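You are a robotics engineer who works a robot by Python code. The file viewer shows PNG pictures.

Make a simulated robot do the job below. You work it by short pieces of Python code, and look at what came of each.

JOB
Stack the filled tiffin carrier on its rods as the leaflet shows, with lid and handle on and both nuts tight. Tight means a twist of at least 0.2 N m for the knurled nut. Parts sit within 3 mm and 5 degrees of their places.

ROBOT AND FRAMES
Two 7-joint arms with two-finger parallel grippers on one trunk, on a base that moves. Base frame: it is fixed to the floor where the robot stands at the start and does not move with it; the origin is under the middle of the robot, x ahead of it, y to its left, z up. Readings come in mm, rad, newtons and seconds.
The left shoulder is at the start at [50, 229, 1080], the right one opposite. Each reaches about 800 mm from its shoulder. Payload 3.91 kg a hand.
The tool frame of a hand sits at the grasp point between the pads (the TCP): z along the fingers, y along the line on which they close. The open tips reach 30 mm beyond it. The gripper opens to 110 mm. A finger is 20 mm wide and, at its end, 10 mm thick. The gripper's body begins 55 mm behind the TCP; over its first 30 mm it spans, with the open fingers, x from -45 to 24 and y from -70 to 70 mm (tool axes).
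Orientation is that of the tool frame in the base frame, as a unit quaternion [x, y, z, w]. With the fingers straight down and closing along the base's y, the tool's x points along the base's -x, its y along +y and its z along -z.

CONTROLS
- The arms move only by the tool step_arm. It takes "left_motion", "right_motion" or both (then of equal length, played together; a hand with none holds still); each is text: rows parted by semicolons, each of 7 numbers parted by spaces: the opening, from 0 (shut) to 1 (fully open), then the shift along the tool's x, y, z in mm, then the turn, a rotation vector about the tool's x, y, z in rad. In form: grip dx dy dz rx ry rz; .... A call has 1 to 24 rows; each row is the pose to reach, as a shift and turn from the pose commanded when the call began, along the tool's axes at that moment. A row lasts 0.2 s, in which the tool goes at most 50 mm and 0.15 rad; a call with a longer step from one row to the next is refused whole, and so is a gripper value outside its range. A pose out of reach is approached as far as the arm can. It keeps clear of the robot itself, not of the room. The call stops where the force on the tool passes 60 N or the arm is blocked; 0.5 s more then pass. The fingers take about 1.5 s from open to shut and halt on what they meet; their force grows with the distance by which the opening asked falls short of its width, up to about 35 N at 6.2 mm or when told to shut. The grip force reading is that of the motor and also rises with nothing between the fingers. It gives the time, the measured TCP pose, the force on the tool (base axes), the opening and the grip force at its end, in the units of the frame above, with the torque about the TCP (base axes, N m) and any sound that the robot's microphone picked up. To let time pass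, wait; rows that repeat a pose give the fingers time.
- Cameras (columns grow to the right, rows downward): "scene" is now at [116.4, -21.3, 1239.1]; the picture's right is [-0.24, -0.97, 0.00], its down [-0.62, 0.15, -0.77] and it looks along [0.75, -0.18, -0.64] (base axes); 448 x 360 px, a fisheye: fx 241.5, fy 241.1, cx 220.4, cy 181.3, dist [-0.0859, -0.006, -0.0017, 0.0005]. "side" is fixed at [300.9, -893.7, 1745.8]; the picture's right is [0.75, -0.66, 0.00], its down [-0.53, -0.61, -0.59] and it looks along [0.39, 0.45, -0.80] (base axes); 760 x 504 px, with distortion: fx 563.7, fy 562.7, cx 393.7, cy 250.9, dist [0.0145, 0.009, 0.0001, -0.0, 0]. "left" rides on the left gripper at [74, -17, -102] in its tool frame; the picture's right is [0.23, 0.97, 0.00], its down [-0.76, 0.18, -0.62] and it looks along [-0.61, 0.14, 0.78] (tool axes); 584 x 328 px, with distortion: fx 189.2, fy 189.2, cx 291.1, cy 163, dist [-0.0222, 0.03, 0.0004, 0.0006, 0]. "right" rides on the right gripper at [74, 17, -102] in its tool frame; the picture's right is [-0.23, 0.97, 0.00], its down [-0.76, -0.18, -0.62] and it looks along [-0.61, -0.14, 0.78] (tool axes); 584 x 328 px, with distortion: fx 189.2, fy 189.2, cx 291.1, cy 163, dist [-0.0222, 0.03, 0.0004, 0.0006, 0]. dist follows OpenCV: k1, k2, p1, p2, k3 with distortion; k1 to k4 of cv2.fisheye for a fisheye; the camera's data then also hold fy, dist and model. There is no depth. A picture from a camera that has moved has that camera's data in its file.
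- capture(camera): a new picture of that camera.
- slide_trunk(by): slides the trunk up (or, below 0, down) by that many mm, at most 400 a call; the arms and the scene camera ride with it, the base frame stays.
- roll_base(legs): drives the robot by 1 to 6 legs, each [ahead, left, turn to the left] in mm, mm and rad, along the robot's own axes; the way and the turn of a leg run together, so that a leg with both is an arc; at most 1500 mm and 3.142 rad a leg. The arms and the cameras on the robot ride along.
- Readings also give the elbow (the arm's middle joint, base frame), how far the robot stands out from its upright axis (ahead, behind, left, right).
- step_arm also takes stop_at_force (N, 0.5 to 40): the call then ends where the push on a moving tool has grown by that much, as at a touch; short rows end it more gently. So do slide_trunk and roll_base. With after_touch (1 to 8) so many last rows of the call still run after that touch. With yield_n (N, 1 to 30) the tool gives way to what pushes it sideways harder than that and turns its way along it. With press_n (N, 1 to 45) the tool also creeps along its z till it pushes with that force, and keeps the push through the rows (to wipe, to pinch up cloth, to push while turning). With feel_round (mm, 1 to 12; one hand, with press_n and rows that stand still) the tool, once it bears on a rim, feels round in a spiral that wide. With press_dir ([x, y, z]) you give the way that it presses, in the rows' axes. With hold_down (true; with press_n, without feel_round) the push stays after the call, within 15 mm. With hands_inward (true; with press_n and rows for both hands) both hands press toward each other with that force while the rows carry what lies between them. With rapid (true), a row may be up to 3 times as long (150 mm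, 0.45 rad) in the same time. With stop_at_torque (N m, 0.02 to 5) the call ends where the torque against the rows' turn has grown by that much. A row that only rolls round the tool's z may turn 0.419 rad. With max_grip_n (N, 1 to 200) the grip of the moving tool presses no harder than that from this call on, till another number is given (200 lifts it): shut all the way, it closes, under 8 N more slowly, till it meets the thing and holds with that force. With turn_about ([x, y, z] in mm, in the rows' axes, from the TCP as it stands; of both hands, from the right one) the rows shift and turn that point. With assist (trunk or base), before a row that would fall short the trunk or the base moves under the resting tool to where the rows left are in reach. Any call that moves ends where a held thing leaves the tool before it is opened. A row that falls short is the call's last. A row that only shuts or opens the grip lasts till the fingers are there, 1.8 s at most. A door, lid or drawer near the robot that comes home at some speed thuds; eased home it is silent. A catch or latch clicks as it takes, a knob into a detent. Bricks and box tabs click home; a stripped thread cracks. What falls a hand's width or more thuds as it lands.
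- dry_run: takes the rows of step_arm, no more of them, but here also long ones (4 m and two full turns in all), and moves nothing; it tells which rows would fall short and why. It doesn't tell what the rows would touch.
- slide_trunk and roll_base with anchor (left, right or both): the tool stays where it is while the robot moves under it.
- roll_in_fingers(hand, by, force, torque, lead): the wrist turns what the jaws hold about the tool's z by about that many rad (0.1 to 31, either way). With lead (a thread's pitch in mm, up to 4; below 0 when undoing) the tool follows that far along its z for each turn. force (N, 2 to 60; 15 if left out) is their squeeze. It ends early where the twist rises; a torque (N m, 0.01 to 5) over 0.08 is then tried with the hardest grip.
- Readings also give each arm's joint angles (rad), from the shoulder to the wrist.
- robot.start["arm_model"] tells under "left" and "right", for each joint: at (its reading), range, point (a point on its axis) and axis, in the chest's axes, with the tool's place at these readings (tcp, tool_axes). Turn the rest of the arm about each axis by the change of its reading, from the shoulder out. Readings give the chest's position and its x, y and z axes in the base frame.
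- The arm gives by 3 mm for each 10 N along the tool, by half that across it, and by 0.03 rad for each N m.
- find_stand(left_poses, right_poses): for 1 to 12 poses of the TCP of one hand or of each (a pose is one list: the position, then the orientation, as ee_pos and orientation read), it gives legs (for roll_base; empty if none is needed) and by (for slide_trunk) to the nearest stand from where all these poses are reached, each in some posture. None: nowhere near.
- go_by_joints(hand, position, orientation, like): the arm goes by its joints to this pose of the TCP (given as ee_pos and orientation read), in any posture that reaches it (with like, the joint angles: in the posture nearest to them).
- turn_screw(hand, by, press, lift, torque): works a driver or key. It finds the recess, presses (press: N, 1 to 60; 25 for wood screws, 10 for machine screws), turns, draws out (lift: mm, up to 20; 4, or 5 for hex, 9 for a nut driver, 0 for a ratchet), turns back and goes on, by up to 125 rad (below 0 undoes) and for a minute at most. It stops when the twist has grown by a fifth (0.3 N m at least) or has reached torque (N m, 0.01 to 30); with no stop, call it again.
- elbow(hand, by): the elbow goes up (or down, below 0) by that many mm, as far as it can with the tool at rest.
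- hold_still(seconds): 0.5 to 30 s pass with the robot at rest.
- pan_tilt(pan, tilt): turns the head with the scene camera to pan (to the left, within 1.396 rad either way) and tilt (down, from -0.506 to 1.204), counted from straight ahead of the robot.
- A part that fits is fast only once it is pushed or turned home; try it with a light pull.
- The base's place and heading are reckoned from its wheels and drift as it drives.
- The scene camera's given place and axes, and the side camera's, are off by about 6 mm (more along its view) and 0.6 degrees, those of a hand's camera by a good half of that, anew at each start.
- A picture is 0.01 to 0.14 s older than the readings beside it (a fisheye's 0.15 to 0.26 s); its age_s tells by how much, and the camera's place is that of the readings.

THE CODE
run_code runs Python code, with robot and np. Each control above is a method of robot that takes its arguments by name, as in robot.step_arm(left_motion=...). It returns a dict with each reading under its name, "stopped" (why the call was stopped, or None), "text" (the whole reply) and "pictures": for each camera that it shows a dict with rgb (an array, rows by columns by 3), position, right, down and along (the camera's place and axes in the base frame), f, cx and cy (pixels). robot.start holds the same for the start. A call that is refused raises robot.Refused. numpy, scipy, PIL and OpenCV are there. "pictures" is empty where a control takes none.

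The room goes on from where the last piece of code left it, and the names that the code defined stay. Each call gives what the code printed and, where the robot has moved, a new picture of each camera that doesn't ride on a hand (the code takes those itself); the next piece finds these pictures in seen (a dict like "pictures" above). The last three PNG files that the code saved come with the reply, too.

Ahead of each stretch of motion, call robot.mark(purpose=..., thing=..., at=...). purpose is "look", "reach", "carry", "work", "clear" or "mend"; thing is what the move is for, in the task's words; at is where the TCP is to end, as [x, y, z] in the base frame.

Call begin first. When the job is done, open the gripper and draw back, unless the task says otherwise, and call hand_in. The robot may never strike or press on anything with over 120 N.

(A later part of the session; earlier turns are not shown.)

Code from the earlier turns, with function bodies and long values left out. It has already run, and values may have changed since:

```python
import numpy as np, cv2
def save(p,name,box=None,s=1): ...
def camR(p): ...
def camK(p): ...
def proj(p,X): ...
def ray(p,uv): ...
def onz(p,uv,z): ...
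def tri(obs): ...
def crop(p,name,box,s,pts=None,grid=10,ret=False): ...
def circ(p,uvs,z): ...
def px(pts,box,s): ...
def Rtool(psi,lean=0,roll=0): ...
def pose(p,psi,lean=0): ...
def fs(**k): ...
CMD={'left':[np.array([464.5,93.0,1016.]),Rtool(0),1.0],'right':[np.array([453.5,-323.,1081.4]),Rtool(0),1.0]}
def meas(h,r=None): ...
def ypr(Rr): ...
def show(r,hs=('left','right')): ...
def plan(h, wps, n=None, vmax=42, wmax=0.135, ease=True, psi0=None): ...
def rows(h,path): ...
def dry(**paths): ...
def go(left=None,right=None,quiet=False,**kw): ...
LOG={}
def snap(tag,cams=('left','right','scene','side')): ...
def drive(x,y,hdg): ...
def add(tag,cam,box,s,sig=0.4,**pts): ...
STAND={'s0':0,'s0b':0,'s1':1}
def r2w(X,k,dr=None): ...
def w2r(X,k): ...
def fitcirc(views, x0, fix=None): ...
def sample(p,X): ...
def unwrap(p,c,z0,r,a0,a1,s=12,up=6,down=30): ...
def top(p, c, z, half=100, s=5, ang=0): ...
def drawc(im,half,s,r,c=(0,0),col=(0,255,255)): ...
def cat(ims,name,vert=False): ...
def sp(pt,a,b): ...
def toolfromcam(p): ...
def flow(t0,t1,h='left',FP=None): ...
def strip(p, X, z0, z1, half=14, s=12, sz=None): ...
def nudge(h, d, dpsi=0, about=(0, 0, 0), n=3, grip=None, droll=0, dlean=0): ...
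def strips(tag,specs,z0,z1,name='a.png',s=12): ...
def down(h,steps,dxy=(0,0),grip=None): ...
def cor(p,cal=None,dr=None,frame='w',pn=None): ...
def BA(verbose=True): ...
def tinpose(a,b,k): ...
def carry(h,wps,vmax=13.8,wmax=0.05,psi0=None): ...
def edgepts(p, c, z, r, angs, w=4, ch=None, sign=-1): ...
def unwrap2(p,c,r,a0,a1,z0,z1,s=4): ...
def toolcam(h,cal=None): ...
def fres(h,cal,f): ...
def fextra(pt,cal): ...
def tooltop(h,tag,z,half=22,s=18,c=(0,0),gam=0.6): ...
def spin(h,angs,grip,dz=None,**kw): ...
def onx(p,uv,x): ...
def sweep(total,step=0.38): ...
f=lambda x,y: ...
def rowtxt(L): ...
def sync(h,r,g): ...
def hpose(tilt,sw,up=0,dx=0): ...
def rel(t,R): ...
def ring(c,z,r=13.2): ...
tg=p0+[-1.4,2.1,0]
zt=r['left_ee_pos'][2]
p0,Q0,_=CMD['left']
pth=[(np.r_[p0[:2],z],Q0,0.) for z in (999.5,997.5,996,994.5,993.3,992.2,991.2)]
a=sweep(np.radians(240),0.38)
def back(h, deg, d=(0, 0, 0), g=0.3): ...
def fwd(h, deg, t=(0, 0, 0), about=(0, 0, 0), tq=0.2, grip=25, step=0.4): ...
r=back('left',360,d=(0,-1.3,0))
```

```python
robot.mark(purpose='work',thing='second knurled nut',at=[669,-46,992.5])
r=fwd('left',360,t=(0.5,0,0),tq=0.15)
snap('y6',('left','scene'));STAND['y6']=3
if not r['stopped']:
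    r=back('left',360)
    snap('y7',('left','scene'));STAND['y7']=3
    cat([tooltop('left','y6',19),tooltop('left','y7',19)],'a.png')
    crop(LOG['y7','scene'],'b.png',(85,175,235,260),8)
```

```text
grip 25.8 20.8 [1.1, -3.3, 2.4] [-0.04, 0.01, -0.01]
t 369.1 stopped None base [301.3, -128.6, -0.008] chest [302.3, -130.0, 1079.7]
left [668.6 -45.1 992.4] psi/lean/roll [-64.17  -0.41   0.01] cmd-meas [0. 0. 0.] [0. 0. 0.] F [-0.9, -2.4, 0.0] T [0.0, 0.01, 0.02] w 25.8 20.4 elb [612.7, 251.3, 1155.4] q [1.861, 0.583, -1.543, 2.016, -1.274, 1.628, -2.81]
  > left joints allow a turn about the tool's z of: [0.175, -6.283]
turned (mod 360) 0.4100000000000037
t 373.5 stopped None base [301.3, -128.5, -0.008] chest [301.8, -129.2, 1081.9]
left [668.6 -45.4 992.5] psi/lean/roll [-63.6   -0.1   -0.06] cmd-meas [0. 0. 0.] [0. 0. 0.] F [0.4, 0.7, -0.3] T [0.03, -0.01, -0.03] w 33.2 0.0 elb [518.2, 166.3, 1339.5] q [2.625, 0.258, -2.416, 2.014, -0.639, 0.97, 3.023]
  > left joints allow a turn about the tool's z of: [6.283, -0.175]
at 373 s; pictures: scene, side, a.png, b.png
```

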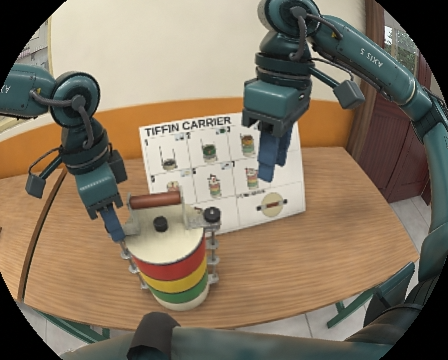

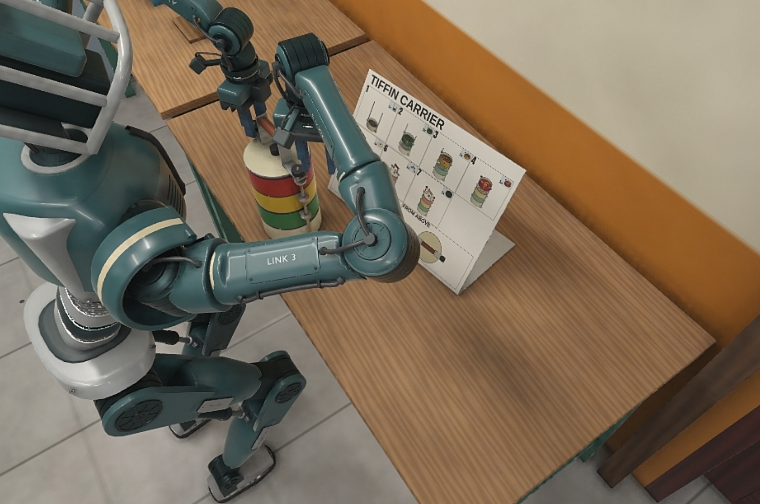

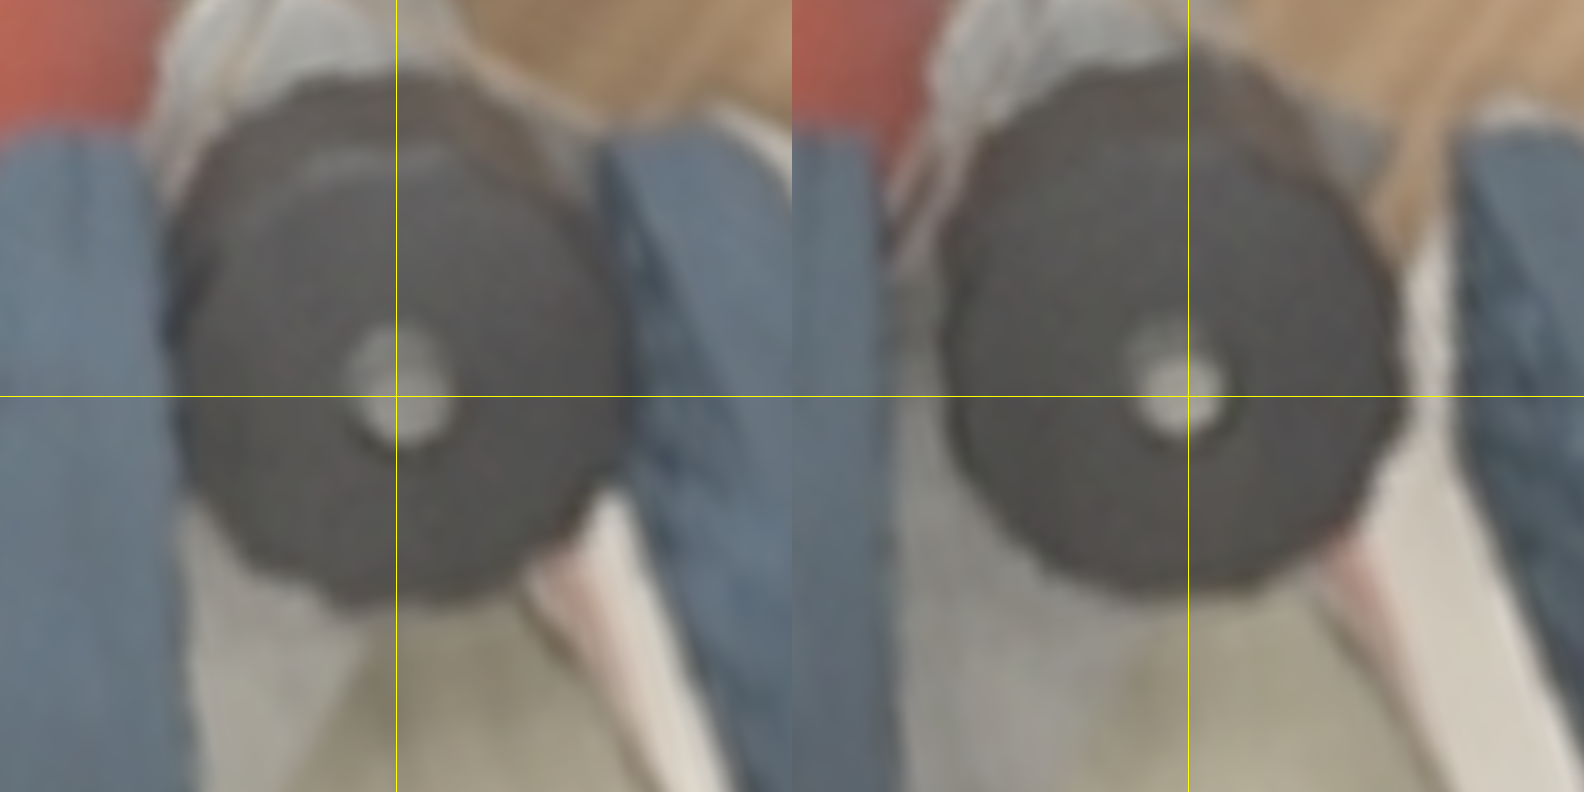

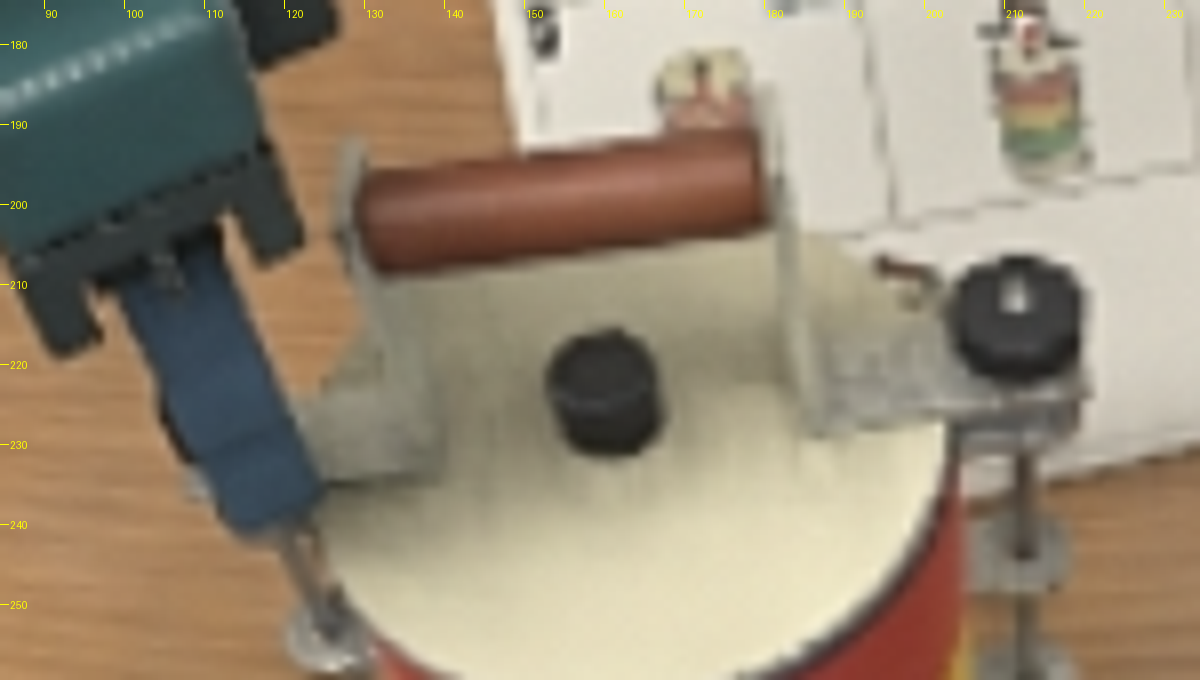

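```python
robot.mark(purpose='work',thing='second knurled nut',at=[669,-46,992])
r=fwd('left',360,t=(0.3,-0.9,0),about=(0.3,0,0),tq=0.15)
snap('y8',('left','scene'));STAND['y8']=3
if not r['stopped']:
    r=back('left',360,d=(0,0,1),g=0.31)
    snap('y9',('left','scene'));STAND['y9']=3
    cat([tooltop('left','y8',19),tooltop('left','y9',20)],'a.png')
    crop(LOG['y9','scene'],'b.png',(85,175,235,260),8)
```

```text
grip 26.0 23.2 [0.1, 1.0, -0.2] [0.04, -0.05, 0.01]
t 378.3 stopped None base [301.3, -128.5, -0.008] chest [302.2, -129.3, 1082.4]
left [667.4 -44.7 990.5] psi/lean/roll [-64.27  -0.32   0.07] cmd-meas [0. 0. 0.] [0. 0. 0.] F [1.6, 2.6, 0.2] T [-0.01, 0.0, 0.04] w 26.0 23.0 elb [612.7, 252.7, 1158.0] q [1.868, 0.585, -1.56, 2.021, -1.272, 1.613, -2.81]
  > left joints allow a turn about the tool's z of: [0.175, -6.283]
turned (mod 360) 0.2599999999999909
t 382.7 stopped None base [301.3, -128.5, -0.008] chest [302.2, -129.5, 1082.0]
left [668.9 -44.4 992.9] psi/lean/roll [-64.01  -0.43  -0.4 ] cmd-meas [0. 0. 0.] [0. 0. 0.] F [-0.6, -0.2, -0.3] T [-0.03, 0.01, 0.01] w 34.0 0.1 elb [515.2, 163.0, 1336.6] q [2.627, 0.26, -2.416, 2.021, -0.648, 0.963, 3.025]
  > left joints allow a turn about the tool's z of: [6.283, -0.175]
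at 383 s; pictures: scene, side, a.png, b.png
```

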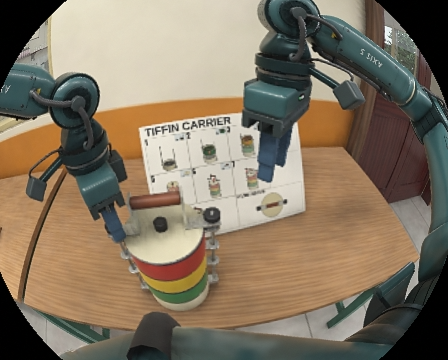

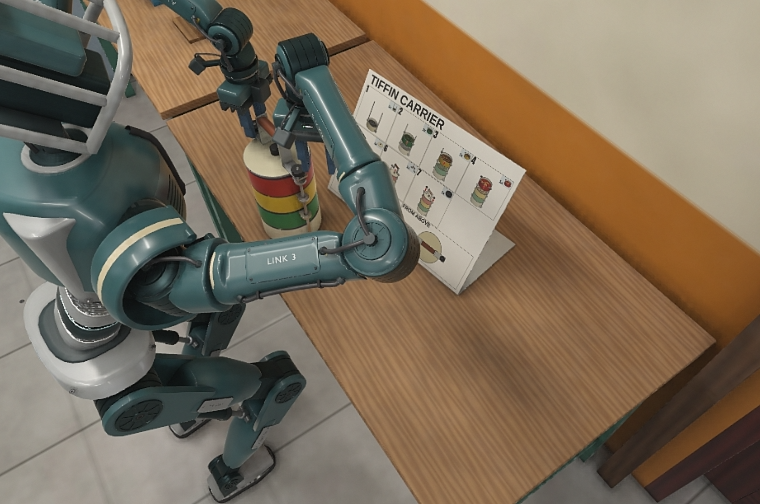

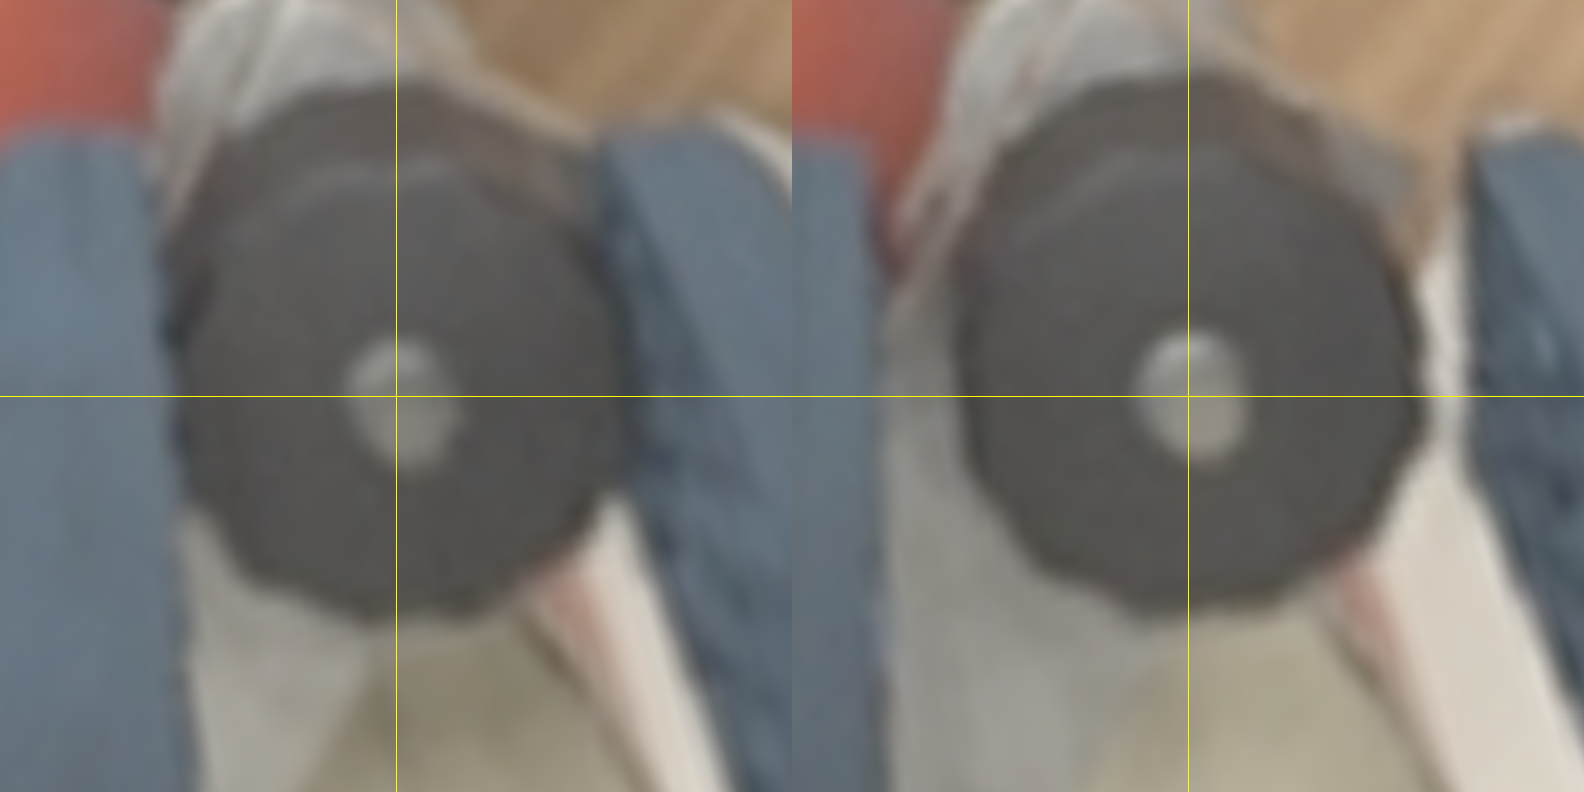

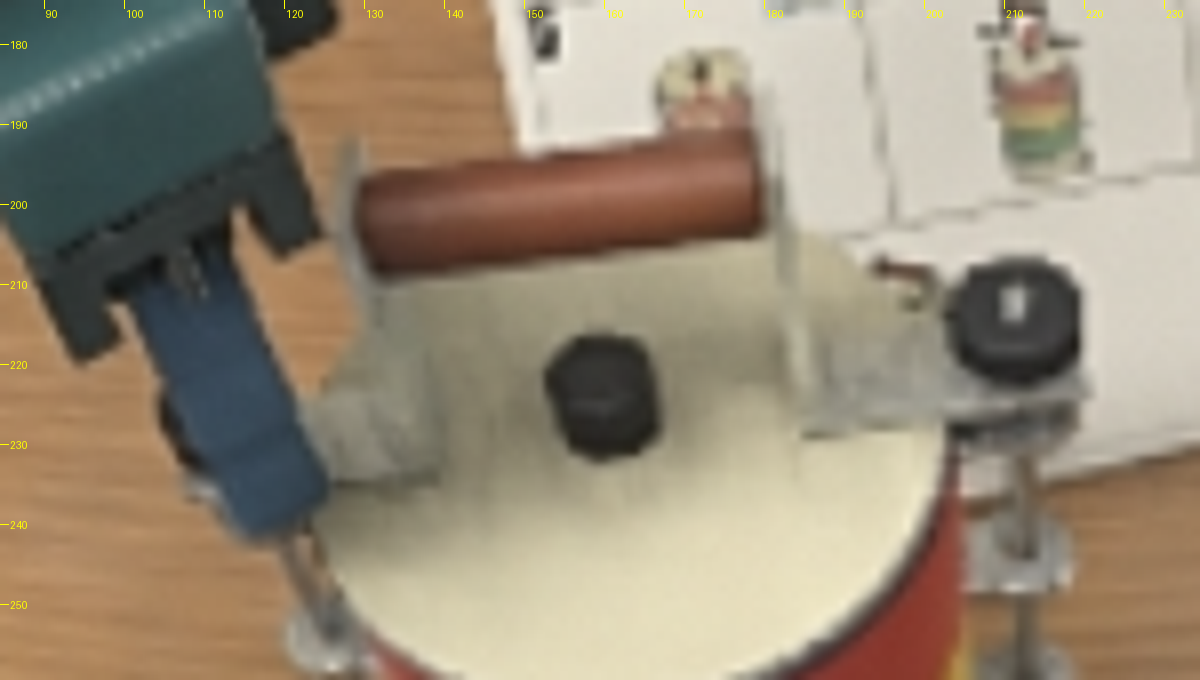

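```python
robot.mark(purpose='work',thing='second knurled nut',at=[668.5,-45,991.5])
r=fwd('left',360,t=(0.3,0,0),about=(0.2,0,0),tq=0.13)
snap('x0',('left','scene'));STAND['x0']=3
if not r['stopped']:
    r=back('left',360,d=(0,0,1),g=0.31)
    snap('x1',('left','scene'));STAND['x1']=3
    cat([tooltop('left','x0',20),tooltop('left','x1',21)],'a.png')
    crop(LOG['x1','scene'],'b.png',(85,175,235,260),8)
else:
    cat([tooltop('left','x0',20)],'a.png');crop(LOG['x0','scene'],'b.png',(85,175,235,260),8)
```

```text
grip 25.9 23.4 [-0.5, 1.1, -0.6] [0.04, -0.08, 0.01]
t 388.2 stopped None base [301.3, -128.5, -0.008] chest [302.1, -130.6, 1083.1]
left [668.1 -44.2 991.3] psi/lean/roll [-63.91  -0.38   0.17] cmd-meas [0. 0. 0.] [0. 0. 0.] F [-1.5, 0.3, 0.3] T [0.01, 0.04, -0.05] w 25.9 23.7 elb [613.3, 250.6, 1162.7] q [1.862, 0.586, -1.559, 2.023, -1.276, 1.613, -2.806]
  > left joints allow a turn about the tool's z of: [0.175, -6.283]
turned (mod 360) 0.14999999999999858
t 393.3 stopped None base [301.3, -128.5, -0.008] chest [302.4, -128.8, 1082.8]
left [668.  -43.7 992.8] psi/lean/roll [-64.11  -0.51  -0.05] cmd-meas [0. 0. 0.] [0. 0. 0.] F [0.1, 0.5, -0.2] T [-0.03, -0.01, 0.01] w 33.8 0.2 elb [513.8, 162.4, 1339.6] q [2.632, 0.258, -2.424, 2.023, -0.637, 0.96, 3.007]
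  > left joints allow a turn about the tool's z of: [6.283, -0.175]
at 393 s; pictures: scene, side, a.png, b.png
```

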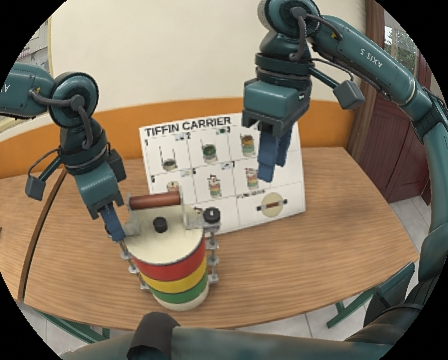

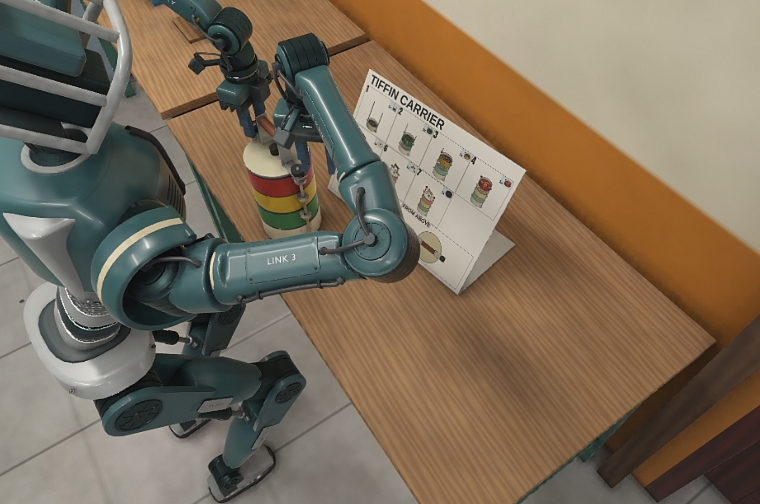

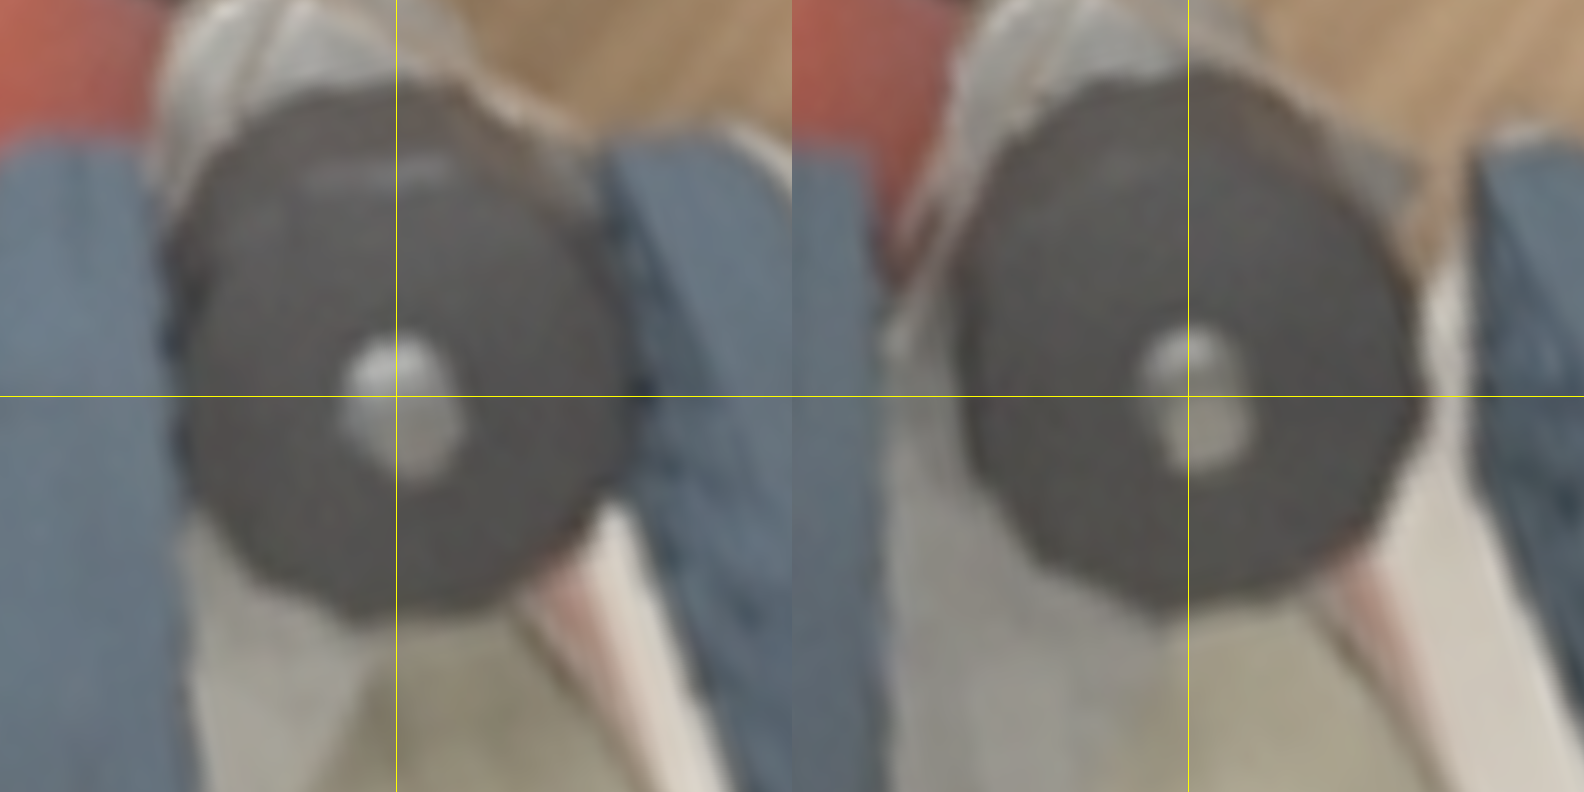

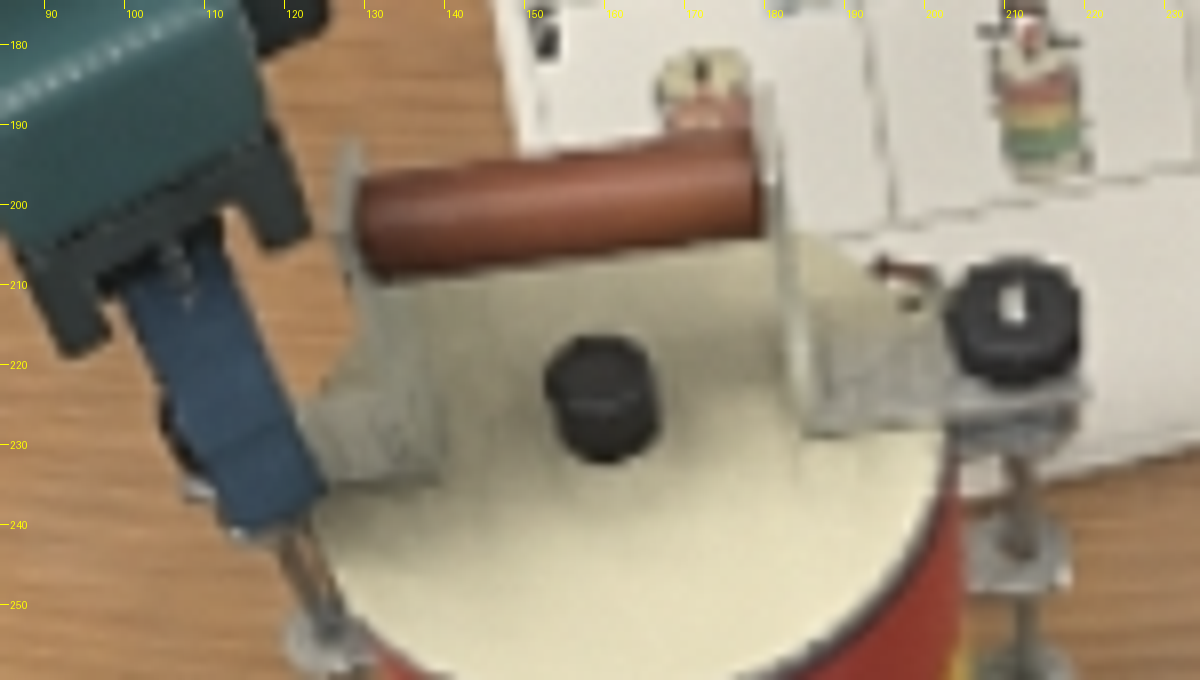

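```python
robot.mark(purpose='work',thing='second knurled nut',at=[668,-44,992])
r=fwd('left',330,t=(0.3,0,0),about=(0.2,0,0),tq=0.10,grip=200,step=0.28)
snap('x2');STAND['x2']=3
cat([tooltop('left','x2',21)],'a.png');crop(LOG['x2','scene'],'b.png',(85,175,235,260),8)
```

```text
grip 25.8 35.4 [0.7, 2.3, -0.3] [-0.02, 0.01, 0.03]
t 397.7 stopped stopped in row 12 (left hand): the torque grew by the amount asked; the commanded pose is now the measured one base [301.3, -128.5, -0.008] chest [302.3, -128.5, 1082.3]
left [667.2 -42.3 993.8] psi/lean/roll [144.25   0.    -0.  ] cmd-meas [0. 0. 0.] [0. 0. 0.] F [-1.2, 3.6, -0.3] T [-0.09, 0.07, -0.04] w 25.8 35.2 elb [577.8, 236.7, 1247.4] q [2.234, 0.529, -1.963, 2.021, -1.063, 1.323, 0.696]
  > left joints allow a turn about the tool's z of: [3.84, -2.793]
  > stopped in row 12 (left hand): the torque grew by the amount asked; the commanded pose is now the measured one
turned (mod 360) 151.64
at 398 s; pictures: scene, side, a.png, b.png
```

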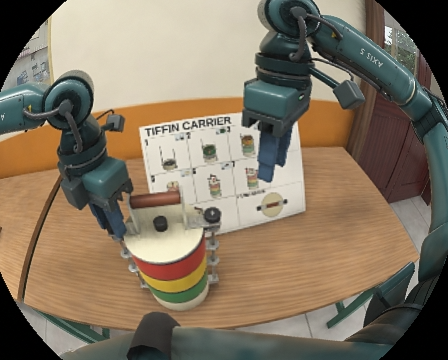

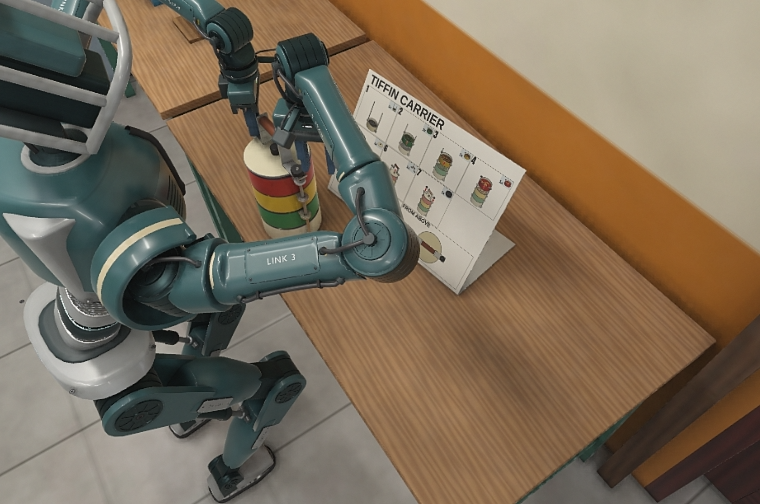

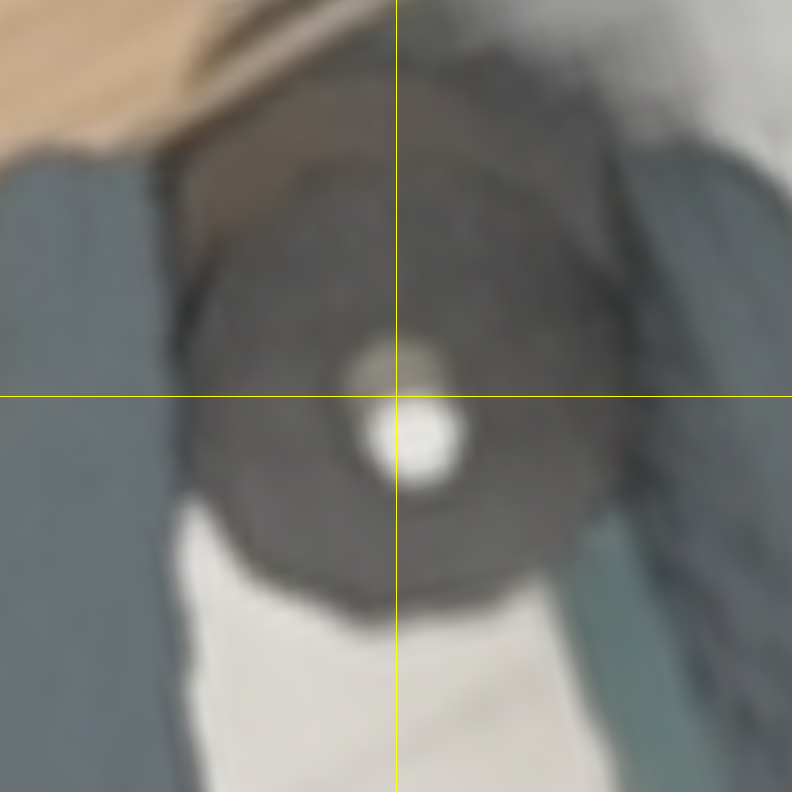

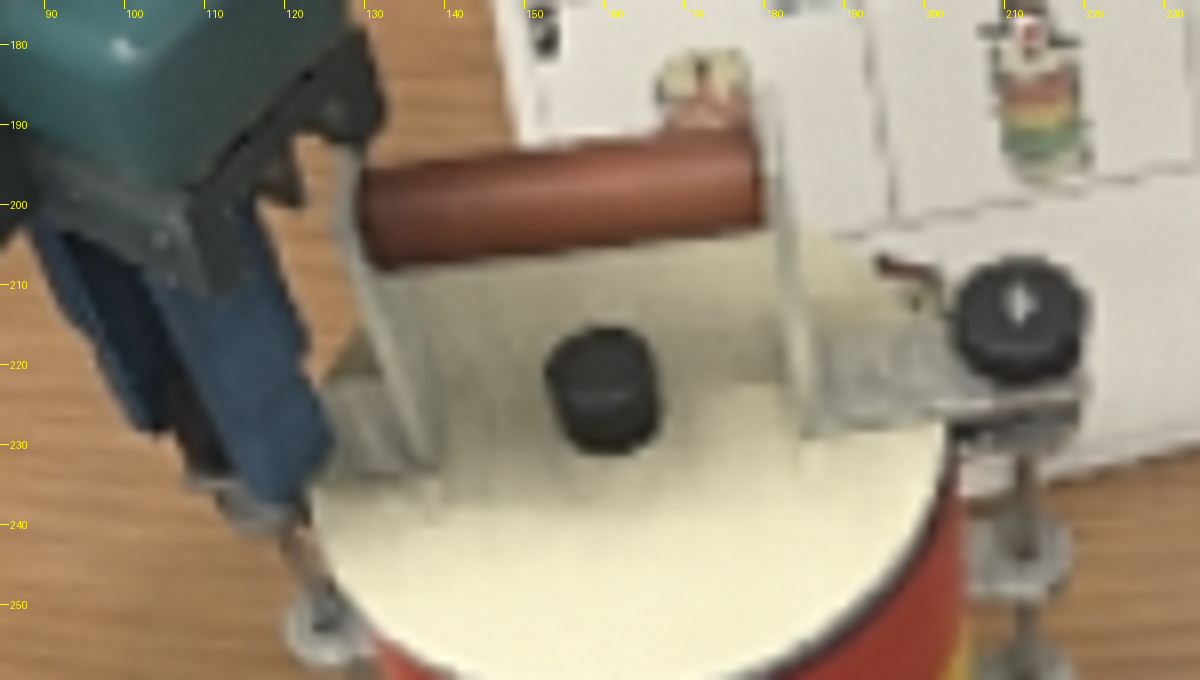

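```python
S,D=[cor(LOG['x2',c],frame=3) for c in('scene','side')]
crop(LOG['x2','side'],'c.png',(280,150,315,190),18)
print(onz(S,(211.7,211.0),976.3), 'ref y0',onz(cor(LOG['y0','scene'],frame=3),(212.8,211.7),976.3))
NR=np.array([658.3,-203.3,994.])
p0=CMD['right'][0].copy()
pR=plan('right',[(np.array([656,-268,1068.]),300,0,0,.33),(np.array([657,-228,1056.]),245,0,0,.33),(NR+[0,-2,38],226,0,0,.33),(NR,222,0,0,.33)],wmax=0.148,psi0=401,n=24)
pl,Ql,_=CMD['left'];psl=ypr(Ql)[0]
pl=pl+[-0.3,0.8,-0.7]
CMD['left'][2]=0.31
pL=[(pl,Ql,0.31)]+plan('left',[(pl,psl+120,0,0,.31)],n=18);pL=pL+[pL[-1]]*(24-len(pL))
print(max(np.linalg.norm((a[1].inv()*b[1]).as_rotvec()) for a,b in zip(pR,pR[1:])),max(np.linalg.norm((a[1].inv()*b[1]).as_rotvec()) for a,b in zip(pL,pL[1:])))
dry(left=pL,right=pR)
```

```text
[[ 659.20526771 -203.49871328  976.3       ]] ref y0 [[ 658.18360935 -205.21524036  976.3       ]]
0.1450246722915768 0.13089969389957595
every row is in reach
at 398 s; pictures: scene, side, c.png
```

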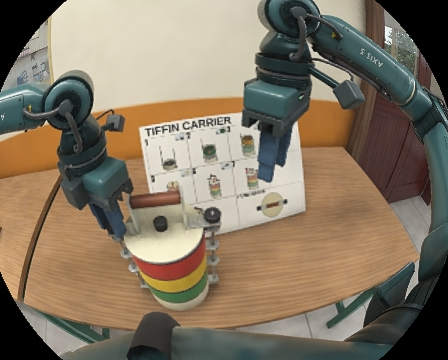

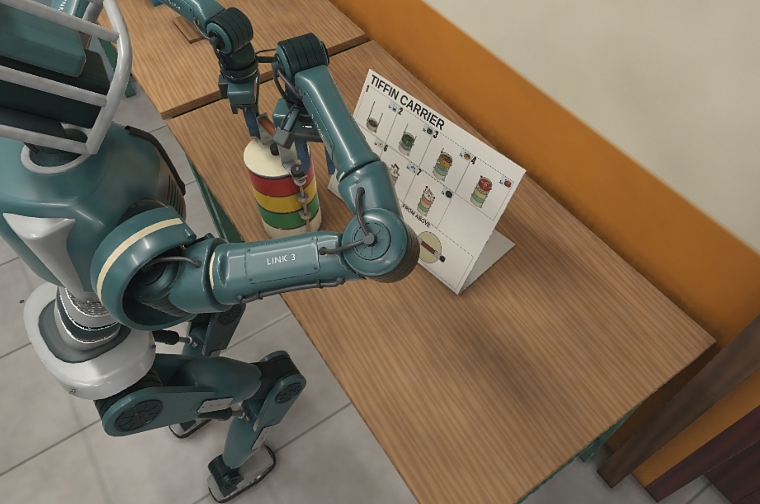

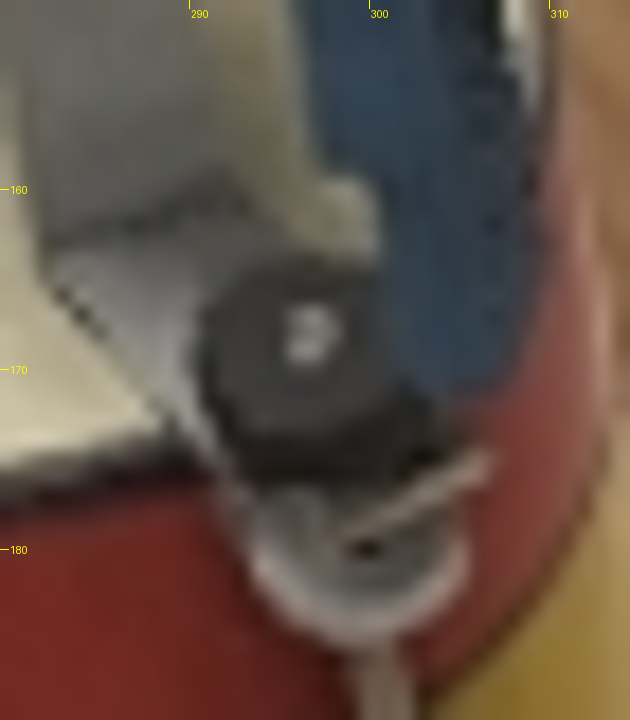

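```python
print('rodR',tri([(S,(211.7,211.0)),(D,(296.8,168))]))
NR=np.array([658.4,-203.0,994.])
pR=plan('right',[(np.array([656,-268,1068.]),300,0,0,.33),(np.array([657,-228,1054.]),245,0,0,.33),(NR+[0,-1.5,32],226,0,0,.33),(NR,222,0,0,.33)],wmax=0.148,vmax=26,psi0=401,n=24,ease=False)
# ease only the end: finish the last 12 mm in a short second piece
pR=plan('right',[(np.array([656,-268,1068.]),300,0,0,.33),(np.array([657,-228,1054.]),245,0,0,.33),(NR+[0,-1.5,40],227,0,0,.33),(NR+[0,0,18],222,0,0,.33)],wmax=0.148,psi0=401,n=24)
print(max(np.linalg.norm((a[1].inv()*b[1]).as_rotvec()) for a,b in zip(pR,pR[1:])),[a[0].round(0).tolist() for a in pR[-5:]])
robot.mark(purpose='reach',thing='right knurled nut',at=NR.tolist())
r=go(left=pL,right=pR)
snap('x3');STAND['x3']=3
cat([tooltop('left','x3',21),tooltop('right','x3',1012-973.2)],'a.png')
crop(LOG['x3','scene'],'b.png',(70,90,270,260),5.5)
```

```text
rodR (array([ 658.6, -203.6,  976.2]), [[0.2, 0.3], [0.1, -0.3]])
0.14210066629260598 [[657.0, -229.0, 1055.0], [658.0, -219.0, 1050.0], [658.0, -207.0, 1039.0], [658.0, -203.0, 1024.0], [658.0, -203.0, 1012.0]]
t 402.9 stopped None base [301.3, -128.5, -0.008] chest [303.0, -129.8, 1081.4]
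left [667.8 -42.9 991.4] psi/lean/roll [-95.43   0.25  -0.07] cmd-meas [-0.9  1.4  1.7] [-0.24  0.09 -0.32] F [0.7, -0.3, 0.5] T [0.0, -0.01, -0.01] w 33.6 0.1 elb [533.2, 190.3, 1317.5] q [2.536, 0.351, -2.307, 2.021, -0.784, 1.059, 2.585]
right [ 659.6 -201.1 1011.3] psi/lean/roll [-138.06    0.32   -0.12] cmd-meas [-1.2 -1.9  0.7] [-0.12  0.32  0.06] F [0.5, 0.1, -0.2] T [-0.02, 0.03, 0.02] w 36.2 0.2 elb [578.6, -490.0, 1248.6] q [2.211, 0.485, -1.862, 1.988, -1.044, 1.388, 0.632]
  > left joints allow a turn about the tool's z of: [5.934, -0.698]
  > right joints allow a turn about the tool's z of: [2.967, -3.84]
at 403 s; pictures: scene, side, a.png, b.png
```

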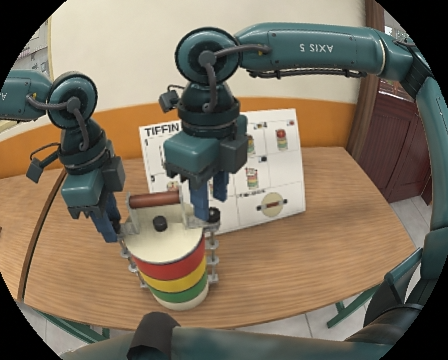

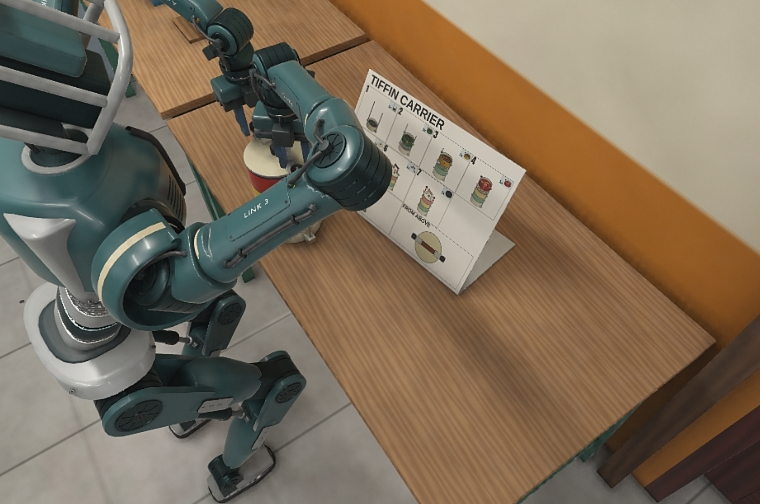

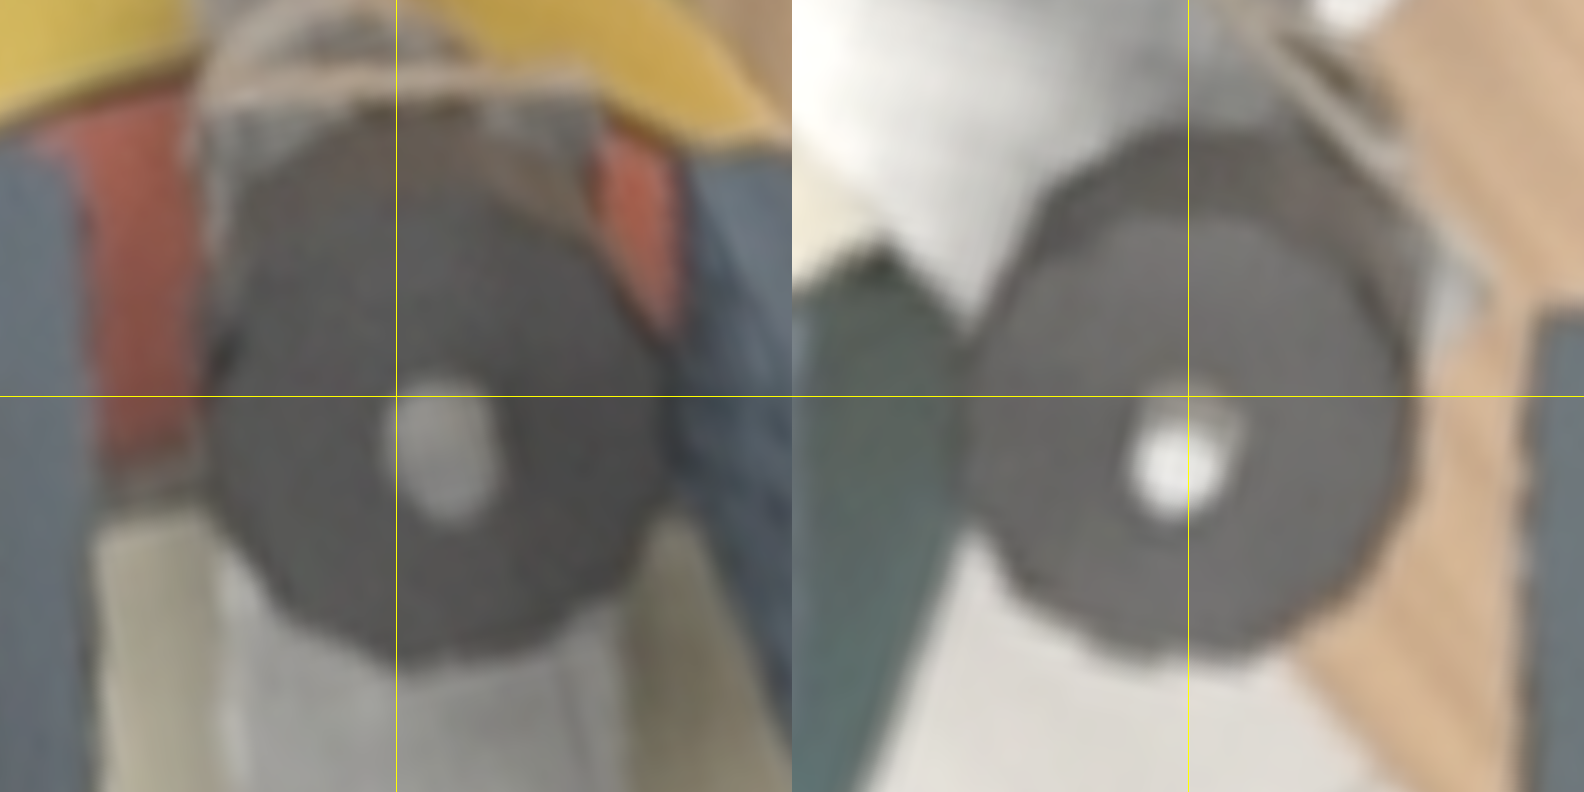

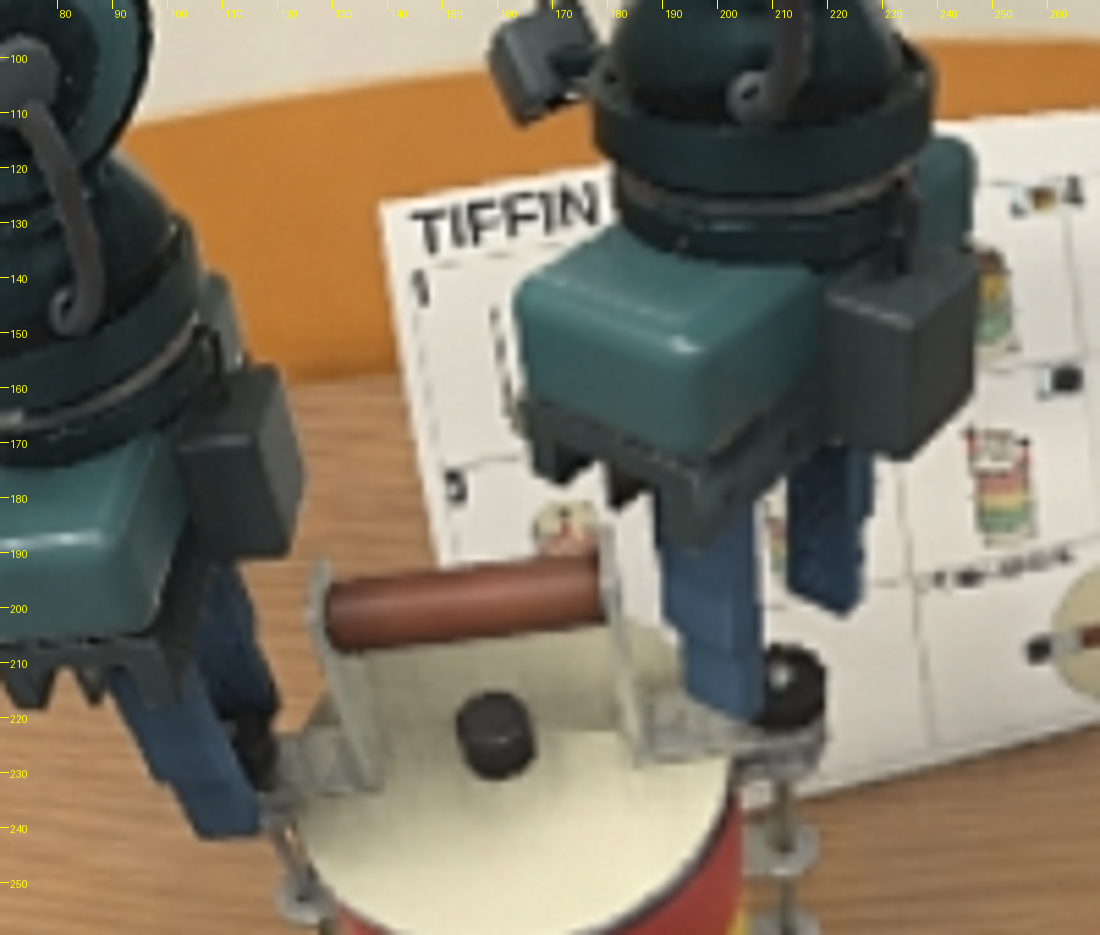

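```python
robot.mark(purpose='reach',thing='both knurled nuts',at=[658.4,-203.5,994])
Lr='0.31 -0.4 0.6 -0.3 0 0 0; 0.31 -1.0 1.4 -0.6 0 0 0; 0.30 -1.3 1.9 -0.8 0 0 0; 0.27 -1.3 1.9 -0.8 0 0 0; 0 -1.3 1.9 -0.8 0 0 0'
Rr_='0.33 -1.2 0 5 0 0 0; 0.32 -1.8 0 13 0 0 0; 0.30 -1.8 0 17.5 0 0 0; 0.27 -1.8 0 17.5 0 0 0; 0 -1.8 0 17.5 0 0 0'
r=robot.step_arm(left_motion=Lr,right_motion=Rr_,max_grip_n=200)
sync('left',r,0.);sync('right',r,0.)
snap('x4',('left','right'));STAND['x4']=3
cat([tooltop('left','x4',20.5),tooltop('right','x4',20.8)],'a.png')
a=sweep(np.radians(150),0.28)
txt='; '.join('0 0 0 %.2f 0 0 %.4f'%(x/6.28,x) for x in a)
print(robot.dry_run(right_motion=txt)['text'][:300])
```

```text
t 404.5 stopped None base [301.3, -128.5, -0.008] chest [302.9, -129.7, 1081.4]
left [669.1 -43.6 992.5] psi/lean/roll [-95.43   0.25  -0.07] cmd-meas [0. 0. 0.] [0. 0. 0.] F [0.5, -0.6, 0.6] T [-0.03, 0.04, 0.0] w 25.4 34.8 elb [535.5, 191.3, 1315.8] q [2.534, 0.351, -2.306, 2.012, -0.782, 1.065, 2.581]
  > left joints allow a turn about the tool's z of: [5.934, -0.698]
  > right joints allow a turn about the tool's z of: [2.967, -3.84]
t 404.5 stopped None base [301.3, -128.5, -0.008] chest [302.9, -129.7, 1081.4]
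right [ 658.3 -202.5  992.6] psi/lean/roll [-138.06    0.21   -0.08] cmd-meas [0. 0. 0.] [0. 0. 0.] F [-1.4, 0.1, -0.2] T [0.06, 0.04, 0.03] w 25.7 35.0 elb [583.6, -488.7, 1237.6] q [2.183, 0.489, -1.885, 2.014, -1.082, 1.354, 0.648]
  > left joints allow a turn about the tool's z of: [5.934, -0.698]
  > right joints allow a turn about the tool's z of: [2.967, -3.84]
every row is in reach
at 405 s; pictures: scene, side, a.png
```

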